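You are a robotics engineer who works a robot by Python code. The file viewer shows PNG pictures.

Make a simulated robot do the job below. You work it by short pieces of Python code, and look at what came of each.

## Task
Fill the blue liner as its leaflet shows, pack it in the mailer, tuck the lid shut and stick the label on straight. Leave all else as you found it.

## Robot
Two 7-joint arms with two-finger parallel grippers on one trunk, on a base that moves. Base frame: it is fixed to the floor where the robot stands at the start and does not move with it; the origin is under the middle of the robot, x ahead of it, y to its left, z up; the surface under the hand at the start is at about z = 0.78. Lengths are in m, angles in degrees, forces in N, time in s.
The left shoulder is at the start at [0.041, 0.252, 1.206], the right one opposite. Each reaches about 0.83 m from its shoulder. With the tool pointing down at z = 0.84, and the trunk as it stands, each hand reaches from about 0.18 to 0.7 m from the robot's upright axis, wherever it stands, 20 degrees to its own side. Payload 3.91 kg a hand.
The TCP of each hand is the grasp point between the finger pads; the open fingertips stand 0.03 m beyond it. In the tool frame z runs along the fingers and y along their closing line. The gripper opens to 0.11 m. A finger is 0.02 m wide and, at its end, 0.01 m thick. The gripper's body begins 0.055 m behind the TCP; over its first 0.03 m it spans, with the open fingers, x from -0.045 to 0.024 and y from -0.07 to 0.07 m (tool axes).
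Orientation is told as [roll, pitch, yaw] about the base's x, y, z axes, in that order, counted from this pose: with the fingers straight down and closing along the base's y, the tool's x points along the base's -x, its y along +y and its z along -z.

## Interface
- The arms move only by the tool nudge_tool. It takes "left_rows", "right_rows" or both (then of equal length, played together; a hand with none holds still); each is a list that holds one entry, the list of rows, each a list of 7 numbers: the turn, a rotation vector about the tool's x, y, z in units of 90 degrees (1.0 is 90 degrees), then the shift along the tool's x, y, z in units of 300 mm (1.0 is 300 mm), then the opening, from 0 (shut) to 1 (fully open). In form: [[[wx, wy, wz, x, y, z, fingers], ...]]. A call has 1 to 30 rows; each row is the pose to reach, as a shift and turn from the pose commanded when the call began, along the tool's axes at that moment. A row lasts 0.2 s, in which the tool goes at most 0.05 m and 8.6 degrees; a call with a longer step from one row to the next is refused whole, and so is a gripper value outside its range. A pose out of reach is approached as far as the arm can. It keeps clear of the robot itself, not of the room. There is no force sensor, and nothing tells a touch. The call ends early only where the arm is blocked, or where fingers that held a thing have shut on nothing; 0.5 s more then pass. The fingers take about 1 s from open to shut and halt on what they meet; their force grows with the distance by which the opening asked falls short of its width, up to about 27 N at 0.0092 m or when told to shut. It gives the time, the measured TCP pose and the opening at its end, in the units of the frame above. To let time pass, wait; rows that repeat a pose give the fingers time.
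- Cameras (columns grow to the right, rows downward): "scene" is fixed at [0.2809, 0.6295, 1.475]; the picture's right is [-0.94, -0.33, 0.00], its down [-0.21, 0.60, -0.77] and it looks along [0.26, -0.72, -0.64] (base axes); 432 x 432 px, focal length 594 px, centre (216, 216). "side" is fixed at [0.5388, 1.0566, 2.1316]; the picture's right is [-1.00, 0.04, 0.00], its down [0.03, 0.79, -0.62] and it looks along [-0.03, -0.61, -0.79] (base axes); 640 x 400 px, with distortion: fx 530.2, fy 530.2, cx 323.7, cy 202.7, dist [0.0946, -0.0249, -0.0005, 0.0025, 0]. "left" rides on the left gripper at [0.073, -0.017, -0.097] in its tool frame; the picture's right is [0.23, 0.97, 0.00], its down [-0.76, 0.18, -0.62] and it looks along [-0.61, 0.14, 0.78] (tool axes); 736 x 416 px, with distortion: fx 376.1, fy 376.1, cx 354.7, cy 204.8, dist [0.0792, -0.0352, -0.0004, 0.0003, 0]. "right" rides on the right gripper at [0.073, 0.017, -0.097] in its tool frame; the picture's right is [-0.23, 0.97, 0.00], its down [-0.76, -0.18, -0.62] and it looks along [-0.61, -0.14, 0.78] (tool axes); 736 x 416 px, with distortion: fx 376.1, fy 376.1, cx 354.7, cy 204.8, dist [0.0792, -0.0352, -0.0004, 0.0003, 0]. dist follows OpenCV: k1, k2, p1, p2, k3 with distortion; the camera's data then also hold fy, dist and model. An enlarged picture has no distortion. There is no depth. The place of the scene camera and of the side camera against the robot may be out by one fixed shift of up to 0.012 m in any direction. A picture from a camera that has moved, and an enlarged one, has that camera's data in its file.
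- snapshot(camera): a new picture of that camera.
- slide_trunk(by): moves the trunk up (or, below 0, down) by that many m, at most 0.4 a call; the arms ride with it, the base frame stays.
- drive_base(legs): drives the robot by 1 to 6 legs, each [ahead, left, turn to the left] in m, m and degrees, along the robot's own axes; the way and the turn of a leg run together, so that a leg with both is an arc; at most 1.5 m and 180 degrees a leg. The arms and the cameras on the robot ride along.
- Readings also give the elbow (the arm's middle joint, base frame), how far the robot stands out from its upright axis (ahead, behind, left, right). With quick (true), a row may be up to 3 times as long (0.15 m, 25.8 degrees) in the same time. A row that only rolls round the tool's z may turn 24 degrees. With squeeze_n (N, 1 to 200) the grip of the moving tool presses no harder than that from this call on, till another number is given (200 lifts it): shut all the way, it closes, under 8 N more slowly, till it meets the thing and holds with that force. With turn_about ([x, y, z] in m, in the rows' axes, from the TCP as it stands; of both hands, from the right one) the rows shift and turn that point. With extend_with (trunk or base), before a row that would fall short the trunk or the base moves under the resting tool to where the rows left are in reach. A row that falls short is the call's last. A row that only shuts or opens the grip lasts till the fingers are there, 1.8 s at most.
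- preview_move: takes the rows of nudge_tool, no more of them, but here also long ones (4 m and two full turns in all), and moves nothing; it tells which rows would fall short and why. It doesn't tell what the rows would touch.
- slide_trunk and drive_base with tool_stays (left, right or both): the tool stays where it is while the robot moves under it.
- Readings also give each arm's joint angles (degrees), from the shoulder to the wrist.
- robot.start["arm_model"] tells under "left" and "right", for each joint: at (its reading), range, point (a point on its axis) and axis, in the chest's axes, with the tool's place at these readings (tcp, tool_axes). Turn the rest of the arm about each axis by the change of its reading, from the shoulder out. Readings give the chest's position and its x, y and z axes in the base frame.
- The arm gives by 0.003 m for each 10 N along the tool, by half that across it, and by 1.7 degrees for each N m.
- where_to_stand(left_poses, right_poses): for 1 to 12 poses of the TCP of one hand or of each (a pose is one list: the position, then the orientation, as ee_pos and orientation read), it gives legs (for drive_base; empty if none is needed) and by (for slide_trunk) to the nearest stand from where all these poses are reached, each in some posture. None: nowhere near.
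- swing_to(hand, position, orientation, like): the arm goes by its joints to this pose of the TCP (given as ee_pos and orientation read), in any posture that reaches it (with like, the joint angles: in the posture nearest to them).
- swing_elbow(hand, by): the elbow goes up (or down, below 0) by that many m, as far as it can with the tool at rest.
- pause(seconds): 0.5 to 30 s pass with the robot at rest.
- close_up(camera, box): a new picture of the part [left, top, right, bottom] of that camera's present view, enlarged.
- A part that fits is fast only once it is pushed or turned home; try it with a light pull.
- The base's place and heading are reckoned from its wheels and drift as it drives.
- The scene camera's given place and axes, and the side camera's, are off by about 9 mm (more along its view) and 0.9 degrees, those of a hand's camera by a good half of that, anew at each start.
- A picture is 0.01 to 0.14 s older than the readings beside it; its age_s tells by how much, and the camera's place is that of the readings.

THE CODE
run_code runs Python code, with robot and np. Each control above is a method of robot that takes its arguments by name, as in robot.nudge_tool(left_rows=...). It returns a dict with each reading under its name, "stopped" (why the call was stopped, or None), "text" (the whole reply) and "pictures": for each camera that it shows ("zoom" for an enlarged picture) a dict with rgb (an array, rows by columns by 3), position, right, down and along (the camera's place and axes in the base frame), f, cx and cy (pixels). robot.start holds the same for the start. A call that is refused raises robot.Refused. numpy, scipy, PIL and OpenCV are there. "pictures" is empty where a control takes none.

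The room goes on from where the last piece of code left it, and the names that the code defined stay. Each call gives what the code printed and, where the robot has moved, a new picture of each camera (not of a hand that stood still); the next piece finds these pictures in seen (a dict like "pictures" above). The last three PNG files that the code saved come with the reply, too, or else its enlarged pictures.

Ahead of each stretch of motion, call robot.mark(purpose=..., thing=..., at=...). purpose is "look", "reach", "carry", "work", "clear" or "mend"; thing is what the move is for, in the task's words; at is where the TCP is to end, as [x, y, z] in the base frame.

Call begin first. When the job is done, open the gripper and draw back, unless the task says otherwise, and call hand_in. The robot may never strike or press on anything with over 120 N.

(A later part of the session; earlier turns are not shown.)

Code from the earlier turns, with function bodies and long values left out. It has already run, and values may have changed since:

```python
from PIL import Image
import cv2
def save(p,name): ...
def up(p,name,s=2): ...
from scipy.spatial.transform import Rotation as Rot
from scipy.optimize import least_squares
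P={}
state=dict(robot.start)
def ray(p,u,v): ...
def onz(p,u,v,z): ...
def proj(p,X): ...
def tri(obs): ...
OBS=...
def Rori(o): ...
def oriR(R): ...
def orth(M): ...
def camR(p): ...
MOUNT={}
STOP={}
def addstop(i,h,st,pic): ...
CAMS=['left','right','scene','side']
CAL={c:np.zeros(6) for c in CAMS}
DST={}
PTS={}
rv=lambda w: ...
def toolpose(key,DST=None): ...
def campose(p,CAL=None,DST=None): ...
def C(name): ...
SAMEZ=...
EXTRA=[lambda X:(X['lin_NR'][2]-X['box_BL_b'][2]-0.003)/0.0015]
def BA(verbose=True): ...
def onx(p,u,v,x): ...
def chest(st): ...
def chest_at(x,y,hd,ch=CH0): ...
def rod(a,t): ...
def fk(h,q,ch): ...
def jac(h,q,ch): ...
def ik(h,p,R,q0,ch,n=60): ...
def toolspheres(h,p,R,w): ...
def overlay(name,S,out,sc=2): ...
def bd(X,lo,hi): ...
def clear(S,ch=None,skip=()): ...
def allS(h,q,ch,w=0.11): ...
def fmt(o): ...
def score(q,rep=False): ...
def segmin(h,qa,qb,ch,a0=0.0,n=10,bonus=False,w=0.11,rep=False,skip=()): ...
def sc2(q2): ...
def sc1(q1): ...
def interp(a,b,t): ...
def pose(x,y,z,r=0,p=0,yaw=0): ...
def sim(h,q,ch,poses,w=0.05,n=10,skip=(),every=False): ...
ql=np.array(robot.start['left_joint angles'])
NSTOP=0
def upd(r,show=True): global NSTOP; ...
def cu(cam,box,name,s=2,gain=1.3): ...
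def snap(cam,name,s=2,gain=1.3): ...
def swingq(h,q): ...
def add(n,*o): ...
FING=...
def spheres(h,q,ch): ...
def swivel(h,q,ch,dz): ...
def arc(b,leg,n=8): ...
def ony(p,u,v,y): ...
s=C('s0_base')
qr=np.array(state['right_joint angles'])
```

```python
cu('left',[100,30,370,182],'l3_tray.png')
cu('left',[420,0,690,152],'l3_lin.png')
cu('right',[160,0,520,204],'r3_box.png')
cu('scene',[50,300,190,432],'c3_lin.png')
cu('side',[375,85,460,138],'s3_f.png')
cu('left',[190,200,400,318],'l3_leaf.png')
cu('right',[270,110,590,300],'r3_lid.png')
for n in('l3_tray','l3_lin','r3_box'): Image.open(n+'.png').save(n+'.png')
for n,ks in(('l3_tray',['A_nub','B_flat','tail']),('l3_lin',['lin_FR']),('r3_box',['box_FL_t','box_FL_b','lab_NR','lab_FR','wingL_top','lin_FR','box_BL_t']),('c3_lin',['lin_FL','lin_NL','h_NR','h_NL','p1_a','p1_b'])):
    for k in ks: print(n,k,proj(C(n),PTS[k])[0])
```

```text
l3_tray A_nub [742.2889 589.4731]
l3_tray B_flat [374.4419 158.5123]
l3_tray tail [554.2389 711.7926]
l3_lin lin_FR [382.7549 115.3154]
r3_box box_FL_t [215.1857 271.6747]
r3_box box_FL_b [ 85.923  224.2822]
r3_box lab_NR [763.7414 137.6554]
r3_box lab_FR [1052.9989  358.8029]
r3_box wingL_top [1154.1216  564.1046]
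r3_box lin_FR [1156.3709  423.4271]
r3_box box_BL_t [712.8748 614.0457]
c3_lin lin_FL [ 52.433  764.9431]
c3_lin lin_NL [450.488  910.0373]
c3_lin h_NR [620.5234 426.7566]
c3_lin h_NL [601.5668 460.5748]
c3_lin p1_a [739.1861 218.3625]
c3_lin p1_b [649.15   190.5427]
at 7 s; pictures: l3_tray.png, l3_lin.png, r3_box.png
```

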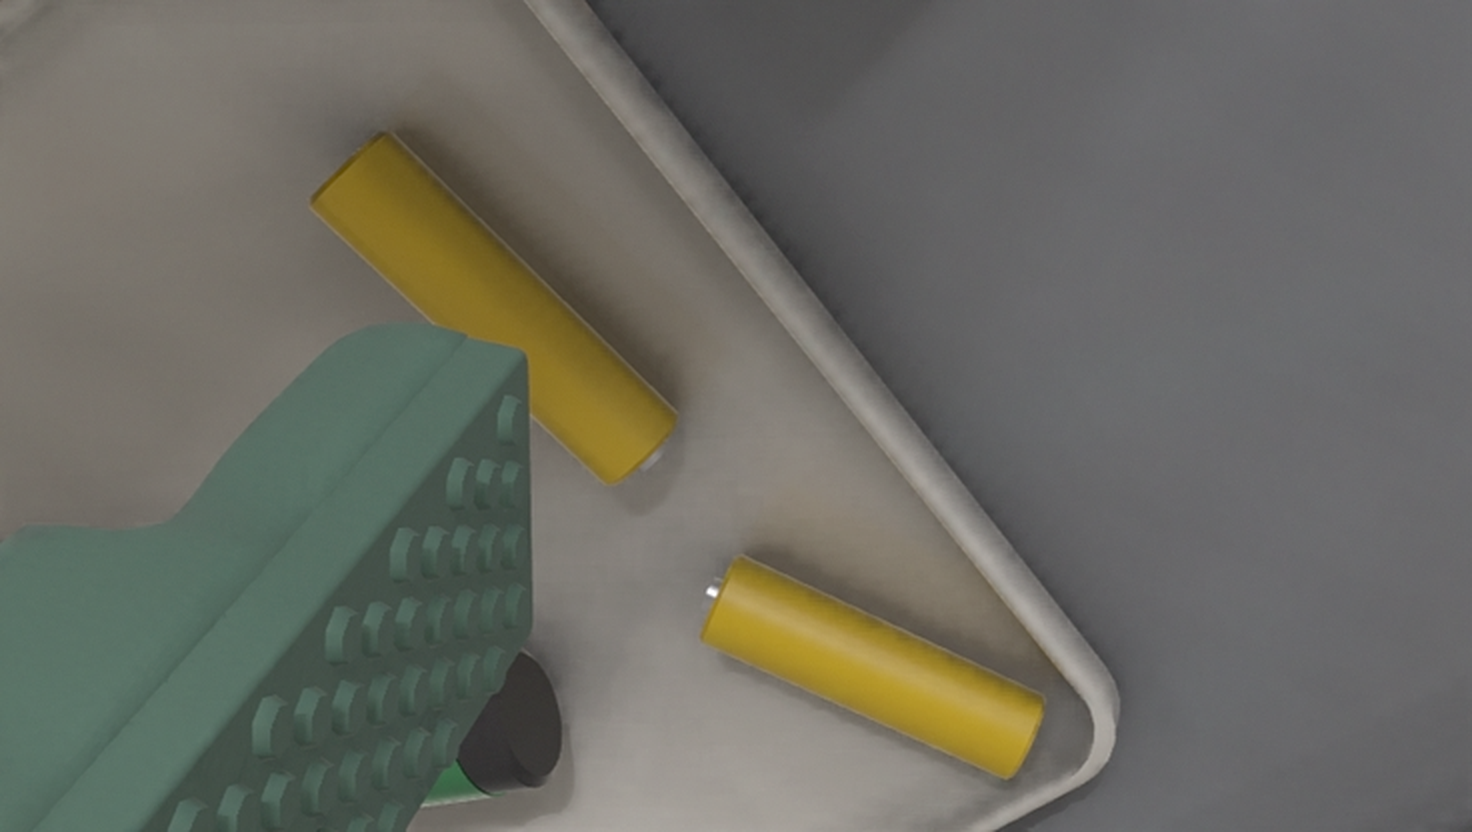

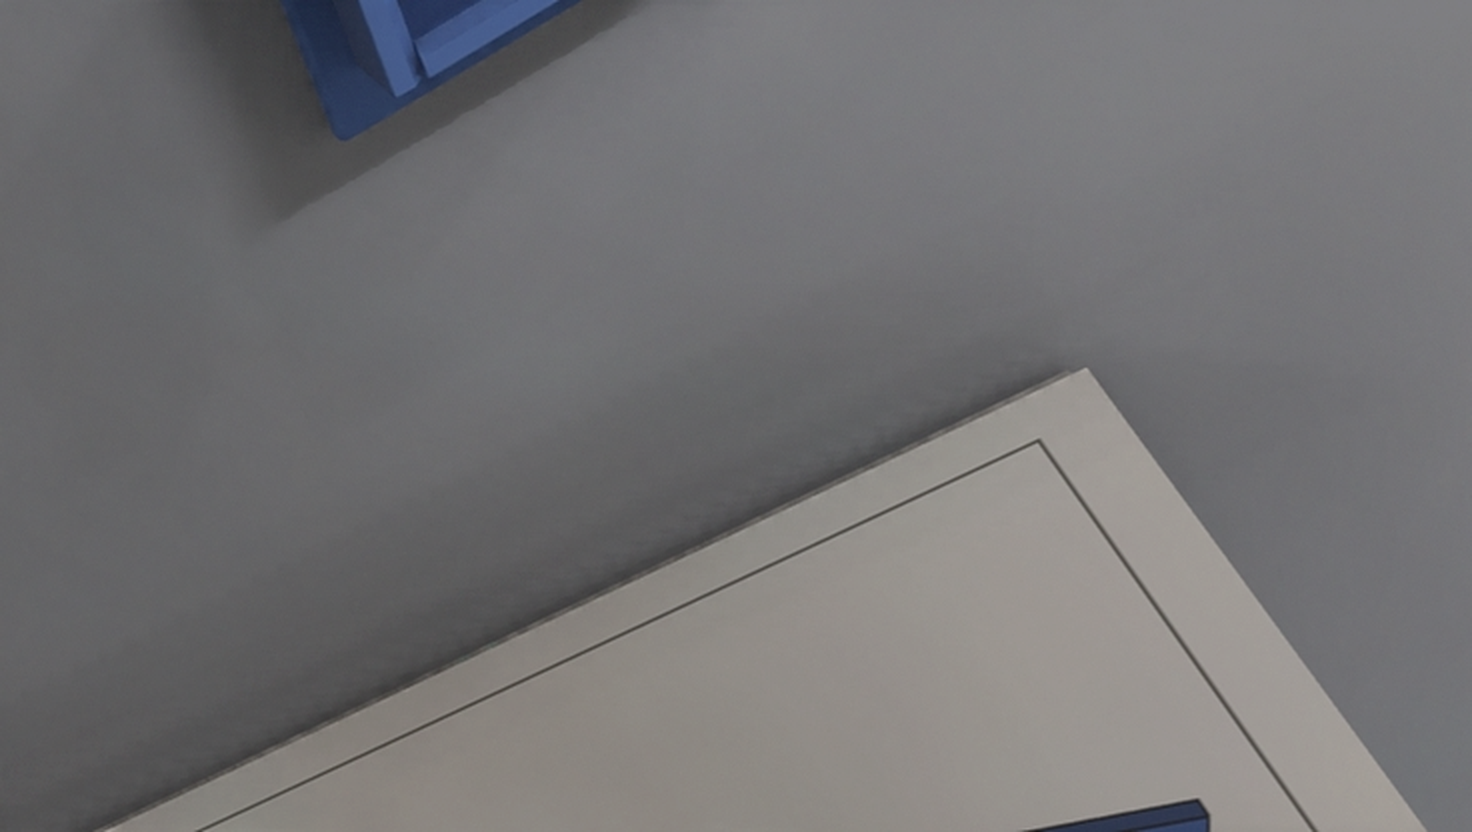

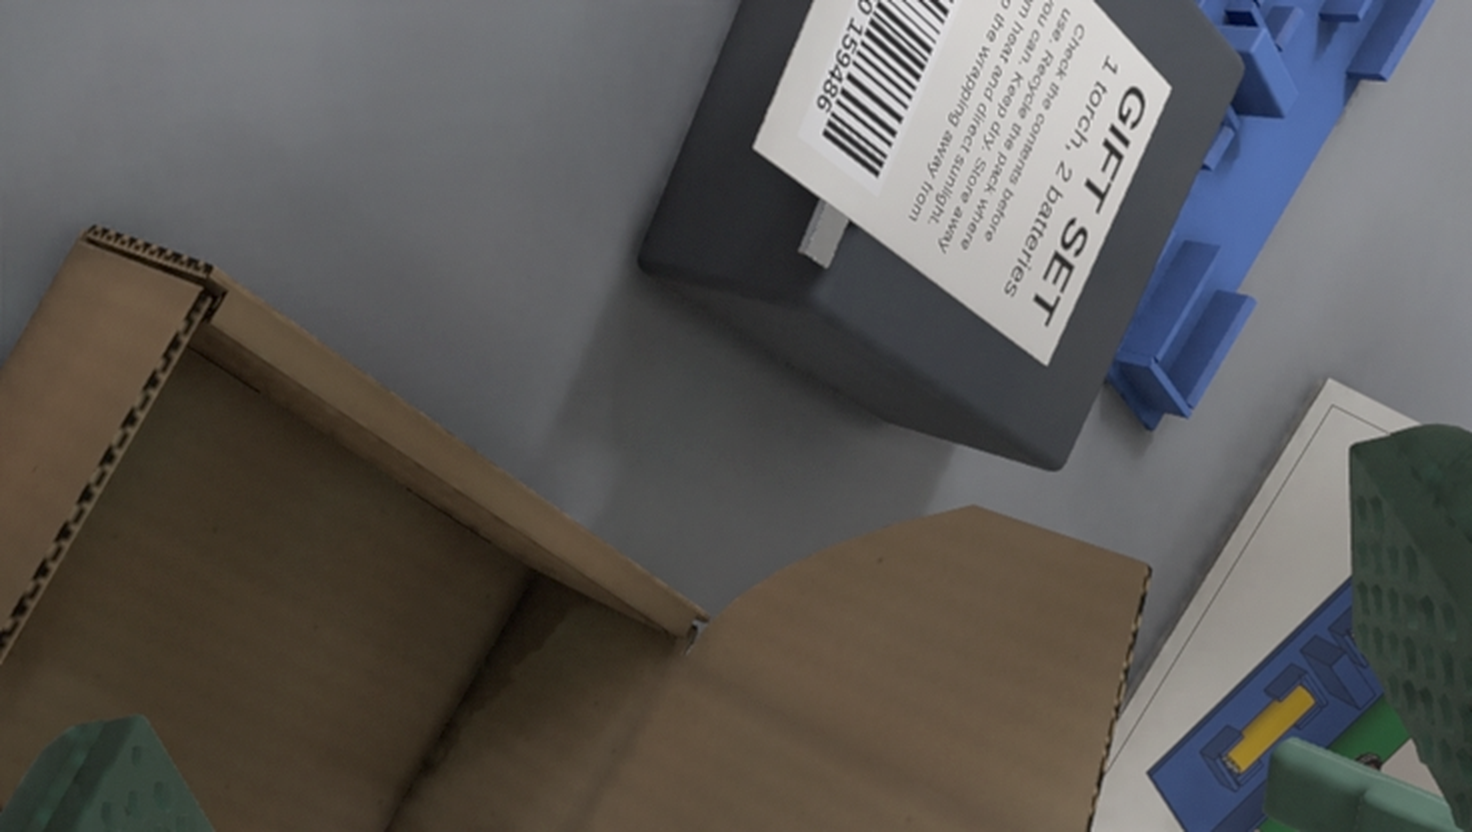

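View /workdir/runs/start0/c3_lin.png

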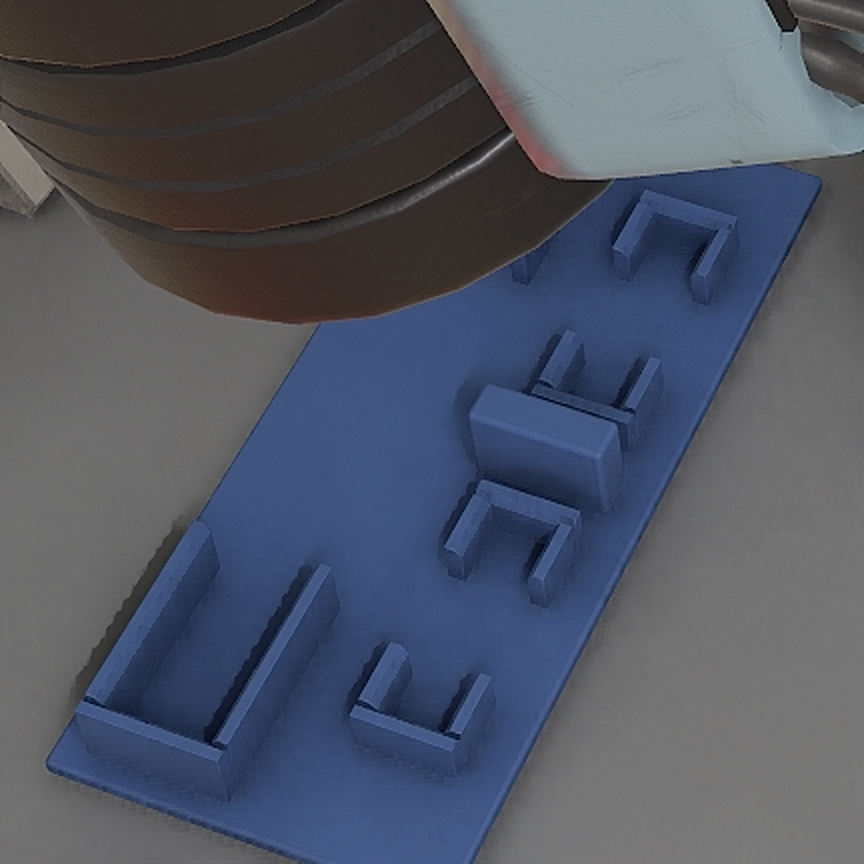

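View /workdir/runs/start0/l3_leaf.png

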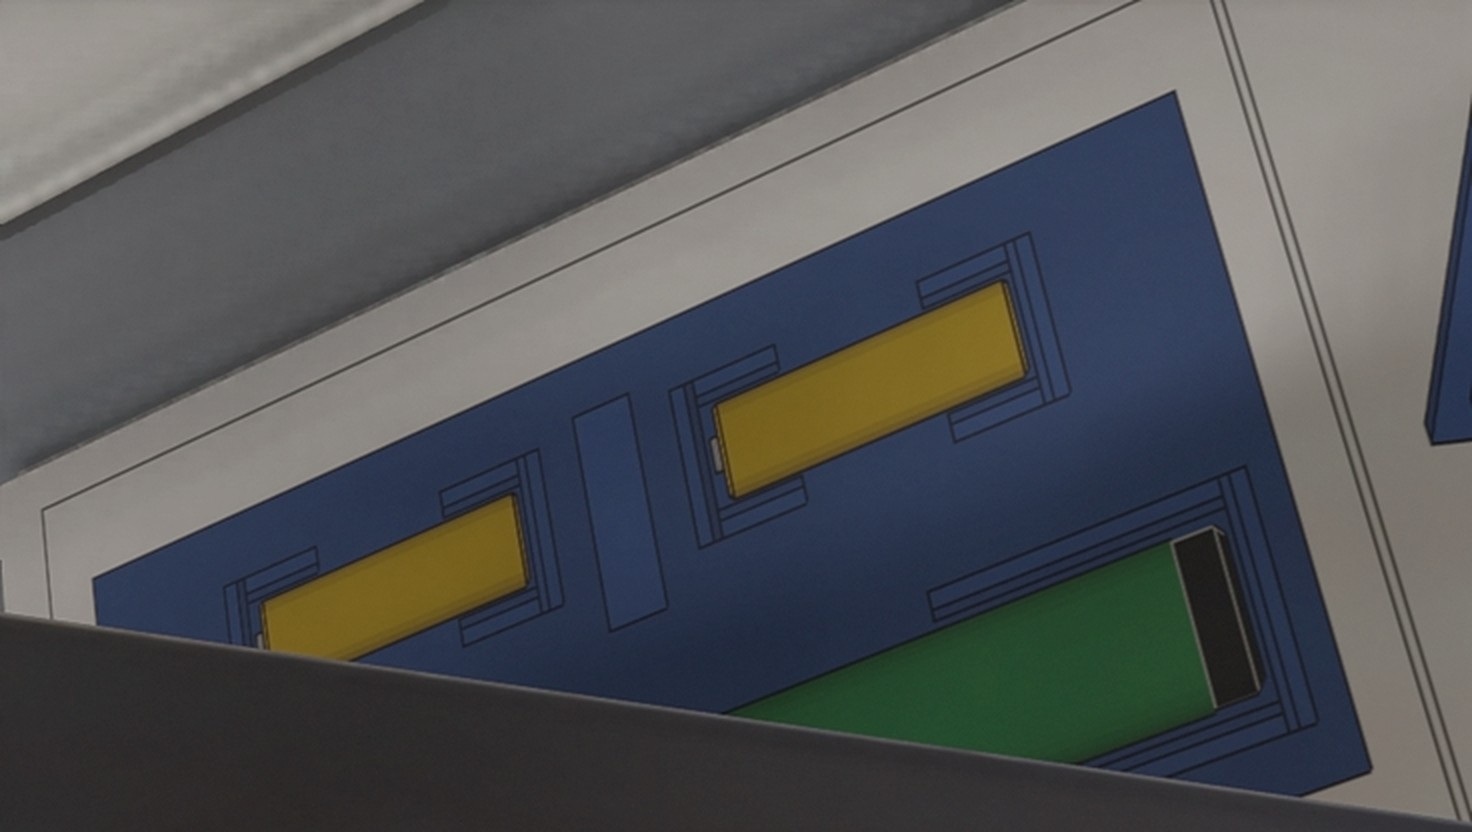

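View /workdir/runs/start0/r3_lid.png

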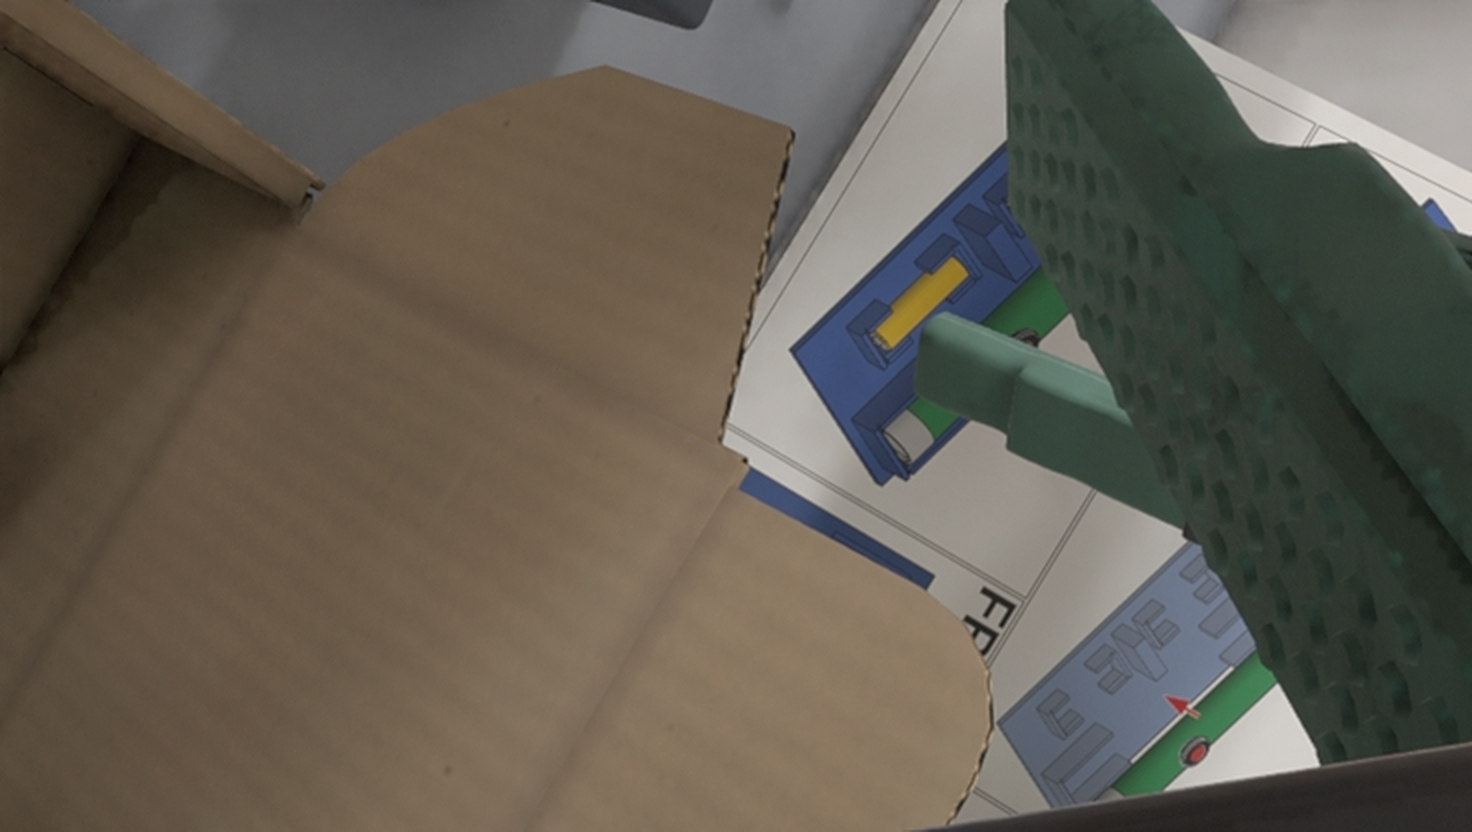

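```python
EP=[(0,None),(NSTOP,np.array([-0.0195,0.1048,0.8]))]
def epoch(stop): return max(i for i,(s,_) in enumerate(EP) if stop>=s)
def to_world(p,R,e=None,DST=None):
    DST=globals()['DST'] if DST is None else DST
    e=len(EP)-1 if e is None else e
    if e==0:return p,R
    d=DST.get(('E',e),np.zeros(6));c=EP[e][1];Q=rv(d[3:])
    return Q@(p-c)+c+d[:3],Q@R
def to_read(p,R):
    e=len(EP)-1;d=DST.get(('E',e),np.zeros(6));c=EP[e][1];Q=rv(d[3:])
    return Q.T@(p-c-d[:3])+c,Q.T@R
def toolpose(key,DST=None):
    DST=globals()['DST'] if DST is None else DST
    p,R=STOP[key]; d=DST.get(key,np.zeros(6))
    return to_world(p+d[:3],rv(d[3:])@R,epoch(key[0]),DST)
def rv(w):
    w=np.asarray(w,float);t=np.sqrt(w@w)
    return np.eye(3) if t<1e-12 else rod(w/t,t)
def BA(verbose=True):
    names=list(OBS); stops=list(STOP)+[('E',e) for e in range(1,len(EP))]
    used=set(a for n in names for a,_,_ in OBS[n])|set(f[0] for f in FING)
    us=set((P[a]['stop'],P[a]['cam']) for a in used)|set((P[f[0]]['stop'],f[3]) for f in FING)
    stops=[s for s in stops if s in us or s[0]=='E']
    x0=np.concatenate([np.concatenate([CAL[c] for c in CAMS]),np.concatenate([DST.get(s,np.zeros(6)) for s in stops]),
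        np.concatenate([PTS[n] if n in PTS else tri([(C(a),b,c) for a,b,c in OBS[n]])[0] for n in names])])
    def nrm(a,u,v):
        p=P[a];s=p.get('s',1);x=(u/s-p['cx'])/p['f'];y=(v/s-p['cy'])/p['f']
        if 'dist' in p: x,y=cv2.undistortPoints(np.array([[[x,y]]],float),np.eye(3),np.array(p['dist']))[0,0]
        return np.array([x,y]),p['f']*s
    NO={n:[(a,)+nrm(a,u,v) for a,u,v in OBS[n]] for n in names}
    NF=[(a,)+nrm(a,u,v)+(h,np.array(x)) for a,u,v,h,x in FING]
    rep_={}
    for a in used: rep_.setdefault((P[a]['cam'],P[a]['stop'] if P[a]['cam'] in MOUNT else 0),[]).append(a)
    def unpack(x):
        cal={c:x[6*i:6*i+6] for i,c in enumerate(CAMS)};k=24
        dst={s:x[k+6*i:k+6*i+6] for i,s in enumerate(stops)};k+=6*len(stops)
        X={n:x[k+3*i:k+3*i+3] for i,n in enumerate(names)}
        return cal,dst,X
    def res(x,rep=False):
        cal,dst,X=unpack(x);r=[];cp={}
        for g in rep_.values():
            v=campose(P[g[0]],cal,dst)
            for a in g:cp[a]=v
        for n in names:
            e_=[]
            for a,q,f in NO[n]:
                o,R=cp[a];c=R.T@(X[n]-o);e=(c[:2]/c[2]-q)*f;r.extend(e/2.0);e_.append(e)
            if rep: print(n,X[n],np.round(np.linalg.norm(e_,axis=1),1))
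        for a,q,f,h,xx in NF:
            t,Rt=toolpose((P[a]['stop'],h),dst);o,R=cp[a];c=R.T@(t+Rt@xx-o);e=(c[:2]-q*c[2])
            r.extend(e/(0.0004 if P[a]['cam']==h else 0.001))
            if rep: print('f',a,np.round(e*1000,1),end='; ')
        for c in CAMS:
            sp,sr=(0.004,0.4) if c in MOUNT else (0.009,0.7)
            r.extend(cal[c][:3]/sp);r.extend(cal[c][3:]/np.radians(sr))
        for s in stops:
            if s[0]=='E': r.extend(dst[s]/np.r_[0.01,0.01,0.0005,np.radians([0.05,0.05,1.5])])
            else: r.extend(dst[s][:3]/0.0008);r.extend(dst[s][3:]/np.radians(0.1))
        for g in SAMEZ:
            z=np.array([X[n][2] for n in g]);r.extend((z-z.mean())/0.0006)
        for f in EXTRA: r.append(f(X))
        return np.array(r)
    s=least_squares(res,x0,loss='soft_l1',x_scale=0.001,f_scale=2,max_nfev=25)
    cal,dst,X=unpack(s.x);CAL.update(cal);DST.update(dst);PTS.update(X)
    if verbose: res(s.x,True)
    print('\ncost',s.cost)
    for c in CAMS: print(c,CAL[c][:3]*1000,np.degrees(CAL[c][3:]))
    for k in stops: print(k,(DST[k][:3]*1000).round(1),np.degrees(DST[k][3:]).round(2))
add('A_nub',('l3_tray',712,594));add('B_flat',('l3_tray',349,168));add('lin_FR',('l3_lin',340,141),('r3_box',1150,430))
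add('lab_NR',('r3_box',753,147));add('lab_FR',('r3_box',1047,365));add('lab_FL',('r3_box',1171,89));add('wingL_top',('r3_box',1150,568))
add('lin_FL',('c3_lin',47,766));add('lin_NR',('c3_lin',823,179));add('p1_a',('c3_lin',739,218));add('p1_b',('c3_lin',646,190));add('h_NR',('c3_lin',620,426));add('h_NL',('c3_lin',599,459))
add('leaf_c',('l3_lin',1039,440),('r3_box',1332,405),('s0_liner',154,289))
add('tpL_far',('c3_lin',74,712),('r1_liner',1210,763),('l0_liner',1148,764),('s0_liner',490,685))
add('tpL_near',('c3_lin',222,762),('r1_liner',1241,672),('l0_liner',1156,620),('s0_liner',625,682))
add('tpR_far',('l3_lin',396,97),('r1_liner',483,769),('l0_liner',58,574),('s0_liner',489,75),('r3_box',1188,419))
add('tpR_near',('r1_liner',485,659),('l0_liner',0,408),('s0_liner',612,71))
add('p2L_far',('c3_lin',350,715),('r1_liner',1184,604),('l0_liner',1043,499),('s0_liner',693,614))
add('p2L_near',('c3_lin',455,749),('r1_liner',1205,531),('l0_liner',1044,377),('s0_liner',788,611))
BA()
```

```text
lin_NR [0.5261 0.1281 0.7813] [0.5 1.5 1.5]
lin_NL [0.5257 0.3233 0.7811] [0.4 1.6 0.8 1.3]
lin_FL [0.6171 0.3235 0.7813] [1.4 1.6 0.4]
lin_FR [0.6174 0.1283 0.7812] [0.6 0.6 1.6 1.1 0.6 1.2]
p1_a [0.5362 0.1538 0.7934] [0.8 1.5 2.4 1.6]
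p1_b [0.5591 0.1539 0.7938] [1.5 1.  1.  1.3 0.7]
p1_c [0.5361 0.2139 0.7931] [1.1 0.4 1.6]
p1_d [0.5365 0.1718 0.7931] [0.1 0.1]
p1_e [0.5364 0.1958 0.7931] [0. 0.]
h_NR [0.5339 0.2213 0.8038] [0.8 0.4 2.4 4.9 1.8]
h_NL [0.5343 0.2303 0.8034] [1.2 1.2 3.1 3.2 0.9]
tp_a [0.5772 0.1805 0.7978] [0.8 0.2 1.2]
btn [ 0.5491 -0.2065  0.8059] [0.7 0.2 1.1]
tail [ 0.5876 -0.1015  0.7959] [2.7 2.8 1.4]
A_nub [ 0.5889 -0.0673  0.7905] [2.8 1.6 0.5 0.7]
B_flat [ 0.5195 -0.0637  0.7902] [0.6 0.6 0.4 0.5]
box_BL_b [ 0.4191 -0.0294  0.779 ] [0.3 0.3]
box_FL_b [ 0.2795 -0.0298  0.7792] [1.8 1.3]
box_FL_t [ 0.2792 -0.0305  0.8484] [1.1 1. ]
box_FR_t [ 0.2801 -0.2821  0.8482] [0.9 0.8]
box_FR_in [ 0.2861 -0.2745  0.781 ] [0.6 0.5]
box_BL_t [ 0.4199 -0.0295  0.8483] [1.  0.8]
wingL_top [0.4183 0.0185 0.9566] [1.3 0.8 0.3]
wingL_root [ 0.4185 -0.0405  0.9832] [0.7 0.5]
lab_FR [0.4722 0.0779 0.8548] [0.5 0.6 0.4 0.3 0.7 1. ]
lab_NR [0.3596 0.0589 0.8543] [0.3 0.6 0.4 0.6]
lab_NL [0.3467 0.1339 0.8544] [0.6 0.3 0.6]
lab_T [0.465  0.0847 0.8547] [0.8 0.1 0.3 0.3]
scr1 [0.4877 0.1028 1.0196] [0.3 0.2]
scr2 [0.4768 0.1028 1.0196] [0.4 0.3]
lab_FL [0.4595 0.1528 0.8548] [1.4 0.8 1. ]
leaf_c [0.698  0.1914 0.7898] [0.3 0.6 0.3]
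tpL_far [0.6098 0.3185 0.7988] [2.7 1.9 0.6 4.7]
tpL_near [0.5764 0.3183 0.7988] [0.5 0.9 1.5 2.1]
tpR_far [0.6098 0.1331 0.7988] [0.4 0.9 1.  1.6 0.4]
tpR_near [0.5779 0.133  0.7973] [0.7 1.3 2.3]
p2L_far [0.5588 0.2978 0.7943] [1.2 2.5 0.8 4.2]
p2L_near [0.5353 0.2976 0.7944] [0.7 0.6 2.4 2.5]
f r0_tray [ 0.  -0.3]; f r0_tray [0.5 1. ]; f r0_liner [-0.2 -0.1]; f r0_liner [-0.2 -0.5]; f l0_liner [ 0.2 -0.1]; f l0_liner [0.3 0.4]; f s0_tray [ 0.7 -1. ]; f c0_tray [-0.8 -1. ]; f l0_f2 [-0.  -0.5]; f l0_f2 [-0.1  0.2]; f s0_lf [-0.5 -2.2]; f c1_f [ 0.3 -0. ]; f c1_f [0.3 0.1]; f c1_f [-0.3 -0.2]; f s1_f [1.3 0.2]; f s1_f [0.4 0.1]; f s1_f [-1.  0.]; 
cost 52.396862138285
left [-4.5376 -0.6509  8.9064] [ 0.0527  0.0948 -0.0165]
right [2.2008 5.161  5.139 ] [0.1268 0.1953 0.7007]
scene [ 7.6342 -1.9072 -7.2658] [-1.291  -0.7016 -0.4307]
side [ -2.7199  -6.1486 -11.4321] [-0.525  -0.1487  0.0899]
(0, 'left') [-0.1 -0.5 -0.3] [-0.    0.01 -0.04]
(0, 'right') [-0.1  0.6  0.1] [ 0.05 -0.04 -0.03]
(1, 'right') [ 0.3 -0.1 -0.2] [0.   0.05 0.01]
(2, 'right') [-0.1  0.  -0. ] [-0.02  0.    0.03]
(4, 'left') [-0.   0.3  0.4] [ 0.01 -0.    0.02]
(4, 'right') [ 0.  -0.3  0. ] [-0.02  0.   -0.04]
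('E', 1) [-0.2 -0.6  0.2] [-0.   -0.02  0.44]
at 7 s; pictures: none, as the robot has not moved
```

```python
def fitcyl(sil,a0,b0,r0,ends=()):
    rays=[ray(C(n),u,v) for n,pts in sil.items() for u,v in pts]
    def res(x):
        a,b,r=x[:3],x[3:6],x[6];d=(b-a)/np.linalg.norm(b-a);o=[]
        for o_,e in rays:
            n=np.cross(d,e);n/=np.linalg.norm(n);o.append(abs((a-o_)@n)-r)
        o+=[0.01*(a-a0)@d,0.01*(b-b0)@d]
        return np.array(o)
    s=least_squares(res,np.r_[a0,b0,r0],x_scale=0.001);print((s.fun*1000).round(1));return s.x[:3],s.x[3:6],s.x[6]
sil={'r0_tray':[(160,412),(400,441),(650,473),(850,497),(140,512),(300,529),(600,561)],
's1_tray':[(600,117),(500,300),(407,471),(664,153),(571,324),(472,508)],
'c1_tray':[(645,141),(450,272),(311,366),(687,195),(520,310),(347,431)]}
ta,tb,tr=fitcyl(sil,PTS['tail'],np.array([0.522,-0.265,0.795]),0.012)
d=(tb-ta)/np.linalg.norm(tb-ta);print(ta,tb,tr,d,np.degrees(np.arctan2(d[1],d[0])))
b=PTS['btn']-ta;print('btn along',b@d,'off',b-(b@d)*d)
def cylpts(a,b,r):
    d=(b-a)/np.linalg.norm(b-a);u=np.cross(d,[0,0,1]);u/=np.linalg.norm(u);v=np.cross(d,u)
    t=np.linspace(0,2*np.pi,40)[:,None];ring=r*(np.cos(t)*u+np.sin(t)*v)
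    return [a+ring,b+ring,np.array([a,b])]
def draw(name,lines,out):
    p=C(name);im=np.array(Image.open(name+'.png').convert('RGB'))
    for L in lines:
        q=proj(p,np.array(L,float));cv2.polylines(im,[np.round((q-0.5)*8).astype(np.int32)],False,(255,0,255),1,cv2.LINE_AA,3)
    Image.fromarray(im).save(out)
L=cylpts(ta,ta+0.176*d,tr)
draw('r0_tray',L,'a.png');draw('s1_tray',L,'b.png');draw('c1_tray',L,'c.png')
```

```text
[ 0.2  0.  -0.6 -0.7  0.8  0.7  0.5  0.2  0.1 -0.2  0.1 -0.1 -0.1 -0.8 -0.6 -0.6  0.4  0.2  0.4 -0.   0. ]
[ 0.5904 -0.1028  0.7905] [ 0.5204 -0.2643  0.7932] 0.011043975155711736 [-0.3977 -0.9174  0.0153] -113.43544646405296
btn along 0.11177373797677163 off [ 0.0031 -0.0011  0.0136]
at 7 s; pictures: a.png, b.png, c.png
```

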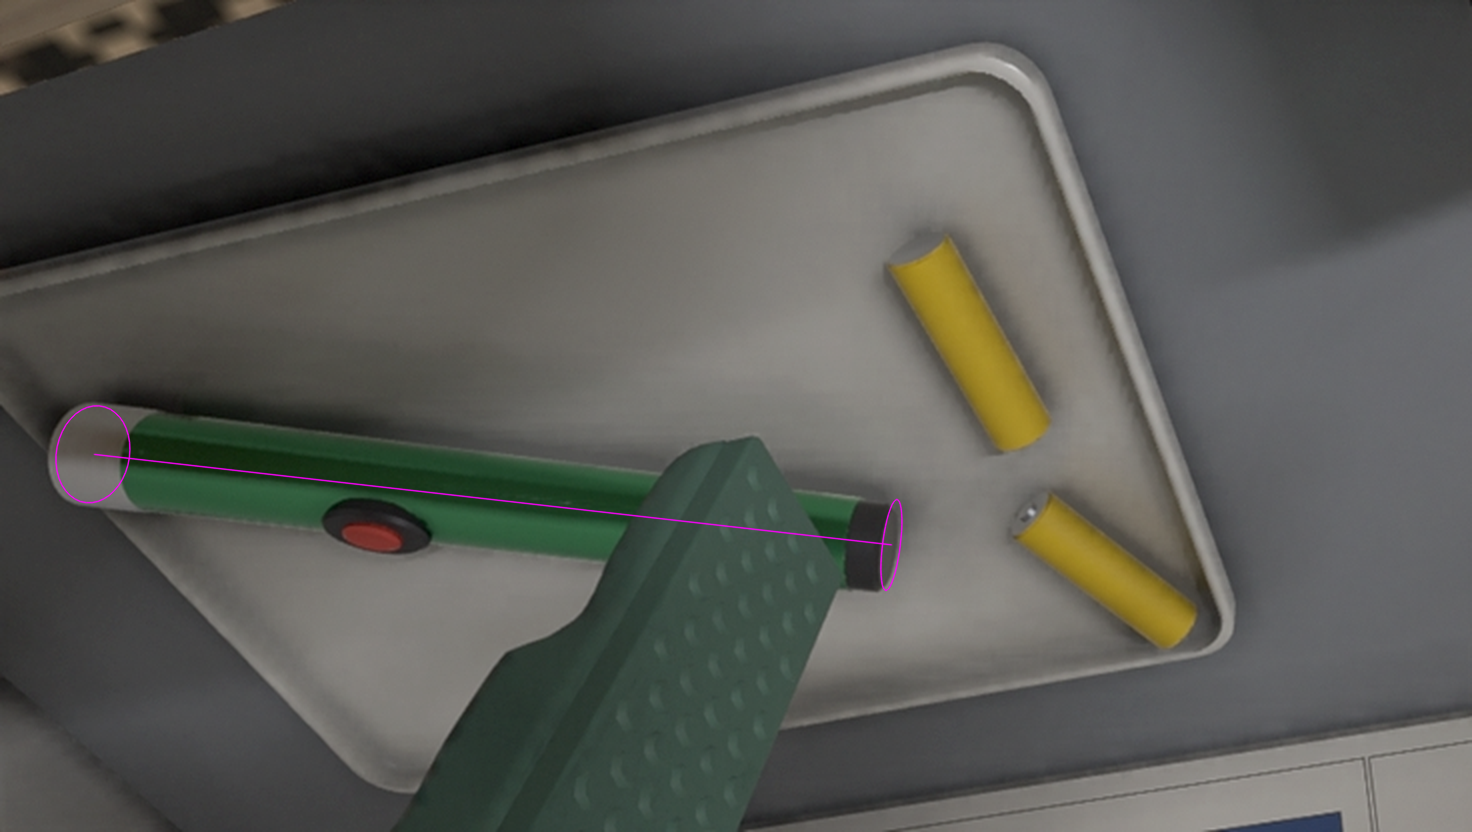

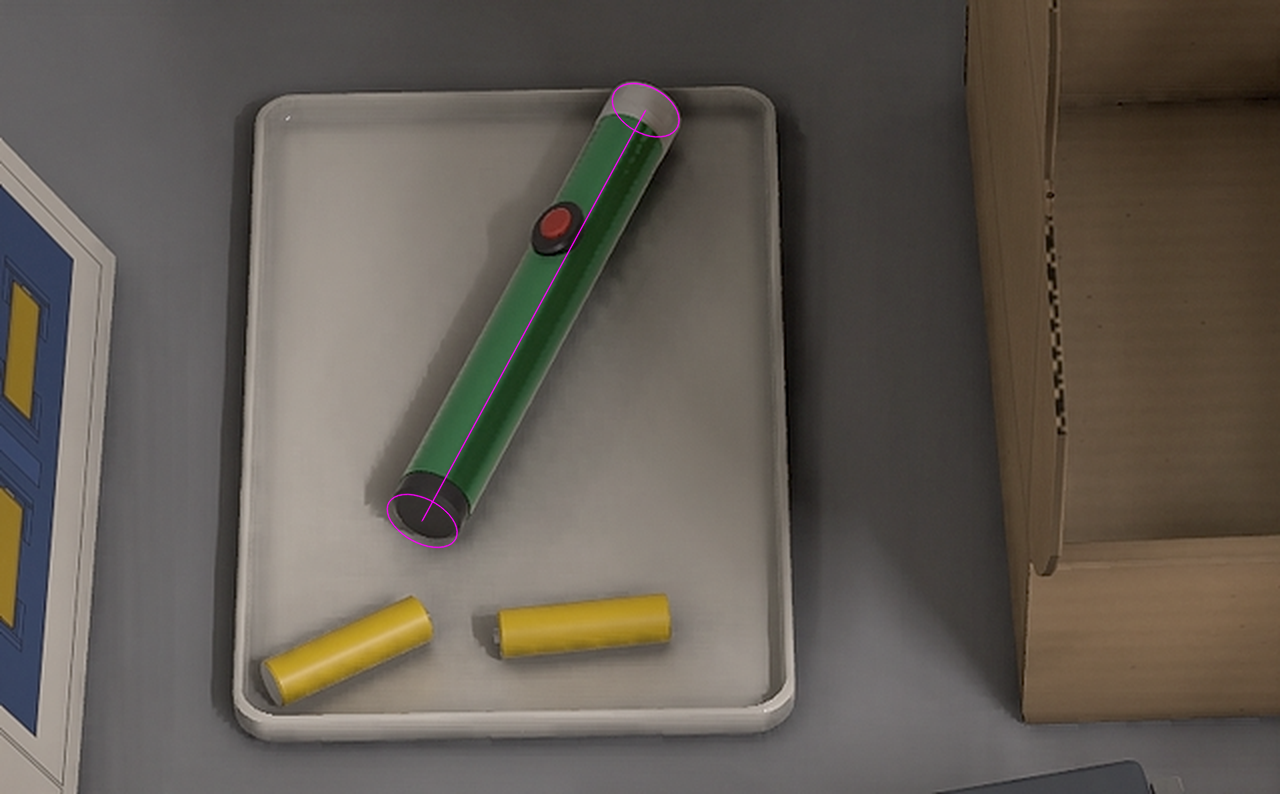

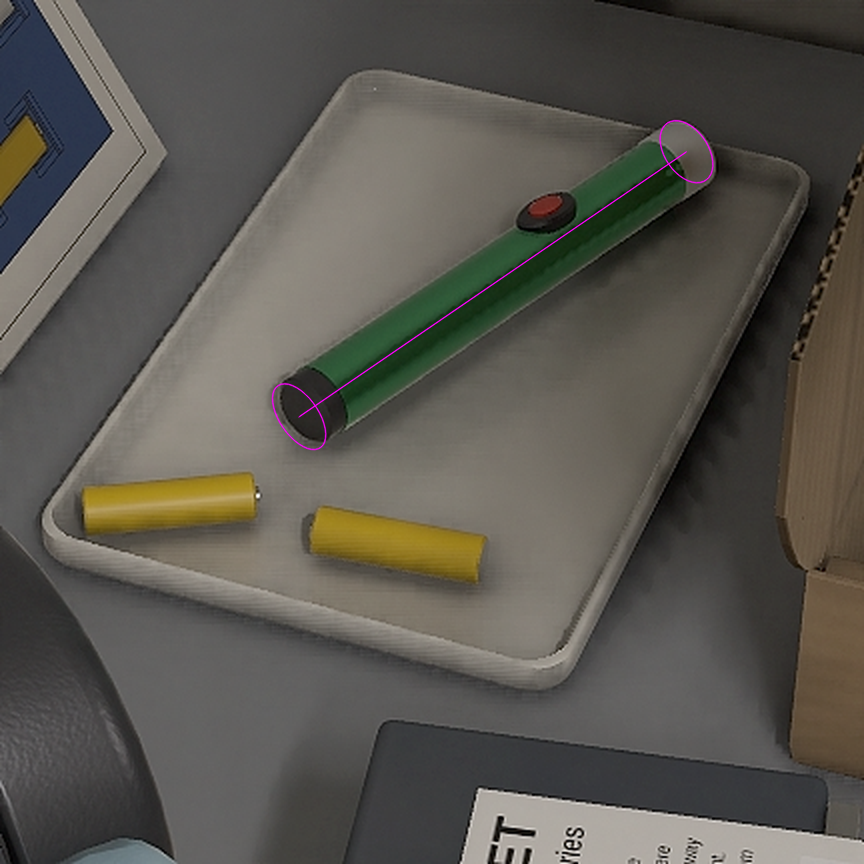

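```python
from scipy.ndimage import gaussian_filter1d
CMD={};GRIP={'left':0.11,'right':0.11}
def meas(h):
    p1=np.array(state[h+'_ee_pos']);R1=Rori(state[h+'_orientation'])
    p2,R2,_,_=fk(h,state[h+'_joint angles'],chest(state))
    return (p1+p2)/2,orth(2*R1+R2)
for h in('left','right'): CMD[h]=meas(h)
def cur(h): return to_world(*CMD[h])
def ang(R): return np.degrees(np.linalg.norm(Rot.from_matrix(R).as_rotvec()))
def path(h,wps,v=0.042,w=7.5,blend=1.0,n=None,ease=2.0):
    """wps: list of (p,R,width[,speed factor]); returns list of (p,R,width) rows, world frame"""
    a=cur(h)+(GRIP[h],);D=[];K=20
    for b in wps:
        sp=b[3] if len(b)>3 else 1
        T=max(np.linalg.norm(b[0]-a[0])/v,ang(b[1]@a[1].T)/w,0.1)/sp;m=max(2,int(round(T*K)))
        for t in np.arange(m)/m:
            p,R=interp(a,b,t);D.append(np.r_[p,R.ravel(),a[2]+(b[2]-a[2])*t])
        a=b
    D.append(np.r_[a[0],a[1].ravel(),a[2]]);D=np.array(D)
    if blend>0 and len(wps)>1:
        sg=blend*K*0.5;pad=min(int(4*sg)+1,len(D)-1)
        E=np.vstack([2*D[0]-D[pad:0:-1],D,2*D[-1]-D[-2:-pad-2:-1]]);Dn=gaussian_filter1d(E,sg,axis=0,truncate=pad/sg*0.999)[pad:-pad];Dn[0]=D[0];Dn[-1]=D[-1];D=Dn
    T=(len(D)-1)/K;N=n or int(np.ceil(T+min(ease,T)));e=min(ease,N/2)
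    tt=np.linspace(0,N,N*50+1);vel=np.minimum(1,np.minimum(tt,N-tt)/e) if e>0 else np.ones_like(tt);s=np.cumsum(vel);s=(s-s[0])/(s[-1]-s[0])
    out=[]
    for i in range(1,N+1):
        u=s[i*50]*(len(D)-1);j=min(int(u),len(D)-2);x=D[j]+(D[j+1]-D[j])*(u-j)
        out.append((x[:3],orth(x[3:12].reshape(3,3)),x[12]))
    return out
def torows(h,L):
    p0,Rc=cur(h)
    return [[*(Rot.from_matrix(Rc.T@R).as_rotvec()/(np.pi/2)).tolist(),*(Rc.T@(p-p0)/0.3).tolist(),float(np.clip(w/0.11,0,1))] for p,R,w in L]
def wchest(): return to_world(*chest(state))
def check(h,L,skip=('table',),pv=True):
    q=np.array(state[h+'_joint angles']);ch=wchest();m={};em=0
    for p,R,w in L:
        q,e=ik(h,p,R,q,ch);em=max(em,e)
        for k,v in clear(allS(h,q,ch,w),ch,skip).items(): m[k]=min(m.get(k,1),v)
    print(h,len(L),'rows; pred q',q.round(0),'el',fk(h,q,ch)[2][3].round(3),'e %.3f'%em,fmt(m))
    if pv: print(robot.preview_move(**{h+'_rows':[torows(h,L[:30])]})['text'])
def go(left=None,right=None,gain=0.3,**kw):
    Ls={h:L for h,L in(('left',left),('right',right)) if L}
    N=max(len(L) for L in Ls.values())
    Ls={h:L+[L[-1]]*(N-len(L)) for h,L in Ls.items()}
    for i in range(0,N,30):
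        r=robot.nudge_tool(**{h+'_rows':[torows(h,L[i:i+30])] for h,L in Ls.items()},**kw);upd(r,False)
        for h,L in Ls.items():
            e=L[i:i+30][-1];CMD[h]=to_read(e[0],e[1]);GRIP[h]=e[2]
        if r['stopped']:
            print('STOPPED',r['text'])
            for h in Ls: CMD[h]=meas(h)
            return False
    for h in Ls:
        m=meas(h);d=m[0]-CMD[h][0];dr=np.degrees(Rot.from_matrix(m[1]@CMD[h][1].T).as_rotvec())
        pw,Rw=to_world(*m)
        print('t',r['t'],h,'at',pw,oriR(Rw).round(1),'dev mm',(d*1000).round(1),dr.round(2),'grip',r[h+'_grip_width'],'q',r[h+'_joint angles'],'el',r[h+'_elbow'],'chest',r['chest position'])
        CMD[h]=interp(CMD[h],m,gain)
    ex=[l for l in r['text'].split('\n') if not any(l.startswith(k) for k in('t:','left_','right_','trunk','robot x','stands','chest'))]
    if ex: print(ex)
    return True
def W(x,y,z,r,p,yaw,w,sp=1): return pose(x,y,z,r,p,yaw)+(w,sp)
L=path('left',[W(0.558,-0.172,0.885,0,0,-113,0.05)])
check('left',L)
```

```text
left 11 rows; pred q [ 84.  25. -67.  63.  65. -90. -34.] el [0.474 0.125 1.088] e 0.000 lid 0.054
every row is in reach
at 7 s; pictures: scene, side
```

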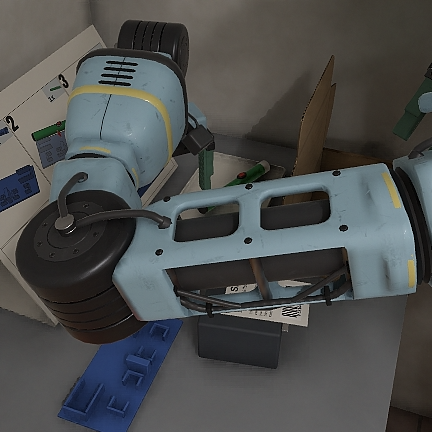

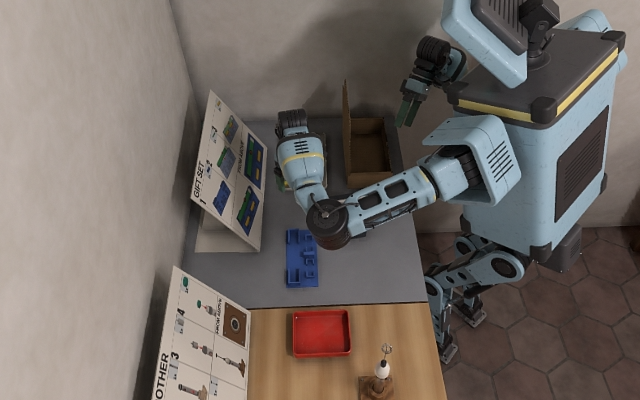

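```python
L=path('left',[W(0.567,-0.15,0.89,0,0,-113,0.05)])
check('left',L,pv=False)
go(left=L)
cu('left',[130,0,600,330],'l4_t.png');
```

```text
left 11 rows; pred q [ 83.  29. -66.  68.  66. -91. -34.] el [0.483 0.147 1.088] e 0.000 
t 10.1 left at [ 0.5669 -0.1502  0.8904] [   0.1    0.2 -113.1] dev mm [-0.1 -0.2  0.4] [ 0.16 -0.17 -0.05] grip 0.0488 q [82.8, 28.5, -65.4, 67.4, 64.7, -91.6, -34.0] el [0.4821, 0.1438, 1.0856] chest [-0.0042, 0.0871, 1.2132]
["left joints allow a turn about the tool's z of: [140.0, -250.0]"]
at 10 s; pictures: scene, left, side, l4_t.png
```

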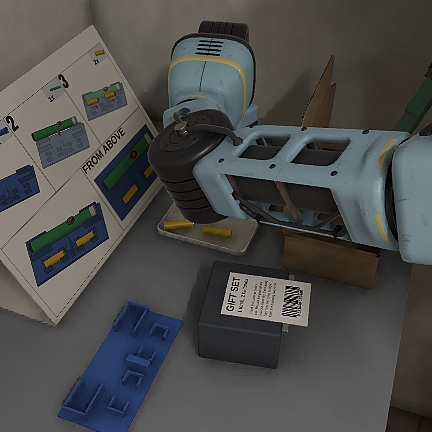

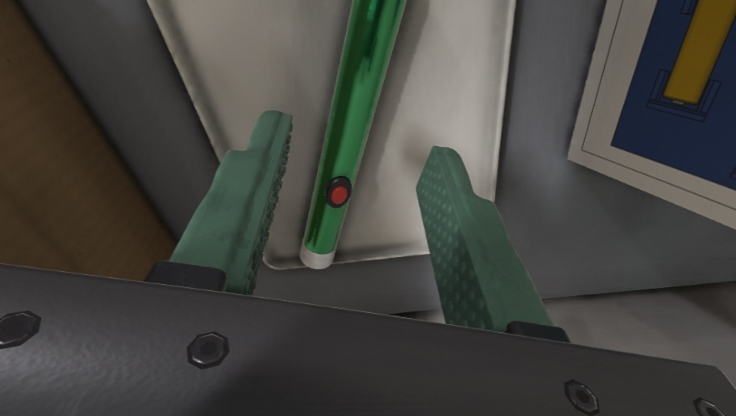

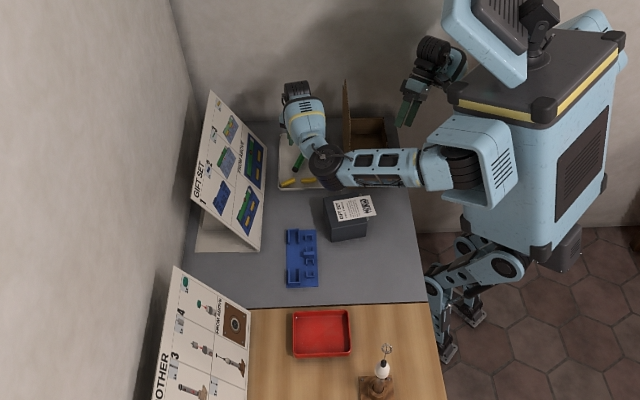

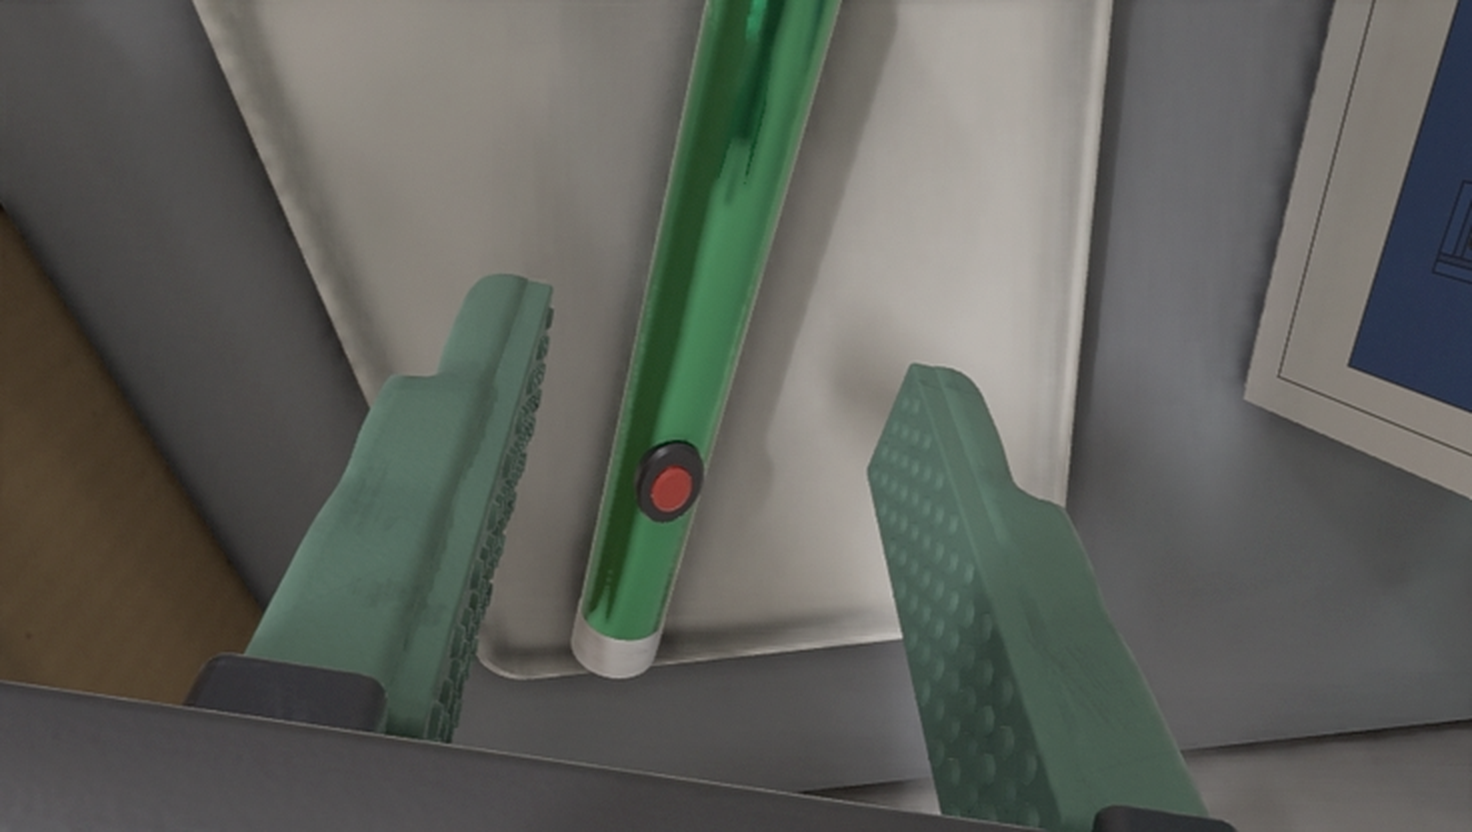

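```python
print(proj(C('l4_t'),PTS['btn']))
add('btn',('l4_t',671,489));add('leaf_d',('l4_t',1279,376),('c1_tray',143,147),('s1_tray',104,264))
FING+=[('l4_t',912,362,'left',(0.01,0.0244,0.03)),('l4_t',866,470,'left',(-0.01,0.0244,0.03)),('l4_t',554,285,'left',(0.01,-0.0244,0.03))]
BA(False)
for k in('btn','tail','A_nub','B_flat','lin_FR','lin_NL','tpL_far','tpR_near','leaf_d'):print(k,PTS[k])
sil['l4_t']=[(706,0),(645,300),(582,600),(842,0),(758,300),(668,610)]
ta,tb,tr=fitcyl(sil,PTS['tail'],np.array([0.522,-0.265,0.795]),0.012)
d=(tb-ta)/np.linalg.norm(tb-ta);print(ta,tb,tr,d,np.degrees(np.arctan2(d[1],d[0])))
b=PTS['btn']-ta;print('btn along',b@d,'off',b-(b@d)*d)
for z in(0.794,0.796):print(onz(C('l4_t'),774,0,z),onz(C('l4_t'),625,605,z))
```

```text
[[682.7492 488.4283]]

cost 57.42806226764058
left [-4.6033 -0.5217  8.9866] [0.1033 0.0403 0.0073]
right [2.2107 5.1819 5.1406] [0.1363 0.1849 0.7183]
scene [ 8.5663 -2.0256 -7.6635] [-1.2912 -0.6258 -0.4426]
side [ -1.2211  -6.654  -12.9769] [-0.4999 -0.0819  0.09  ]
(0, 'left') [-0.  -0.6 -0.2] [-0.    0.   -0.03]
(0, 'right') [-0.2  0.7  0.1] [ 0.06 -0.03 -0.02]
(1, 'right') [ 0.3 -0.  -0.2] [0.01 0.05 0.01]
(2, 'right') [-0.1  0.1  0. ] [-0.01  0.    0.03]
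(4, 'left') [-0.5  0.1  0.5] [ 0.01  0.02 -0.  ]
(4, 'right') [-0.1 -0.1 -0.1] [-0.02  0.01 -0.06]
(5, 'left') [0.7 0.1 0.1] [ 0.   -0.01  0.02]
('E', 1) [ 0.  -1.1  0.2] [-0.01 -0.02  0.51]
btn [ 0.5481 -0.2051  0.8072]
tail [ 0.5869 -0.1012  0.7963]
A_nub [ 0.5883 -0.067   0.7908]
B_flat [ 0.519  -0.0636  0.7906]
lin_FR [0.6169 0.1282 0.7814]
lin_NL [0.5254 0.3231 0.7814]
tpL_far [0.6095 0.3183 0.799 ]
tpR_near [0.5774 0.1329 0.7976]
leaf_d [ 0.6848 -0.2086  0.7916]
[ 0.1 -0.1 -0.7 -0.8  0.8  0.6  0.3 -0.1 -0.  -0.1  0.2 -0.2 -0.4 -0.9 -0.8 -0.9  0.4  0.2  0.5  0.5  0.2  0.2  0.1  0.5  0.3 -0.  -0. ]
[ 0.5893 -0.1023  0.7917] [ 0.5201 -0.2642  0.793 ] 0.01112730738677421 [-0.393  -0.9195  0.0075] -113.13964478396869
btn along 0.11085579096589179 off [ 0.0023 -0.0009  0.0147]
[ 0.5837 -0.1146  0.794 ] [ 0.5262 -0.25    0.794 ]
[ 0.5836 -0.1142  0.796 ] [ 0.5267 -0.2481  0.796 ]
at 10 s; pictures: none, as the robot has not moved
```

```python
robot.mark(purpose='reach',thing='torch',at=[0.5615,-0.165,0.8175])
L=path('left',[W(0.5615,-0.165,0.845,0,0,-113.1,0.046),W(0.5615,-0.165,0.8175,0,0,-113.1,0.04,0.5)])
L+=[L[-1][:2]+(0.0,)]
check('left',L,pv=False)
go(left=L)
snap('left','l5_t.png');
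```

```text
left 6 rows; pred q [ 79.  23. -67.  56.  62. -83. -38.] el [0.459 0.122 1.059] e 0.000 lid 0.044 wings 0.055
t 11.9 left at [ 0.5609 -0.1651  0.8173] [   0.1   -0.  -113. ] dev mm [-0.6 -0.1 -0.2] [-0.08 -0.11  0.14] grip 0.0214 q [79.3, 22.9, -68.6, 56.7, 62.7, -82.4, -37.1] el [0.4601, 0.1213, 1.061] chest [-0.0042, 0.0871, 1.2133]
["left joints allow a turn about the tool's z of: [130.0, -250.0]"]
at 12 s; pictures: scene, left, side, l5_t.png
```

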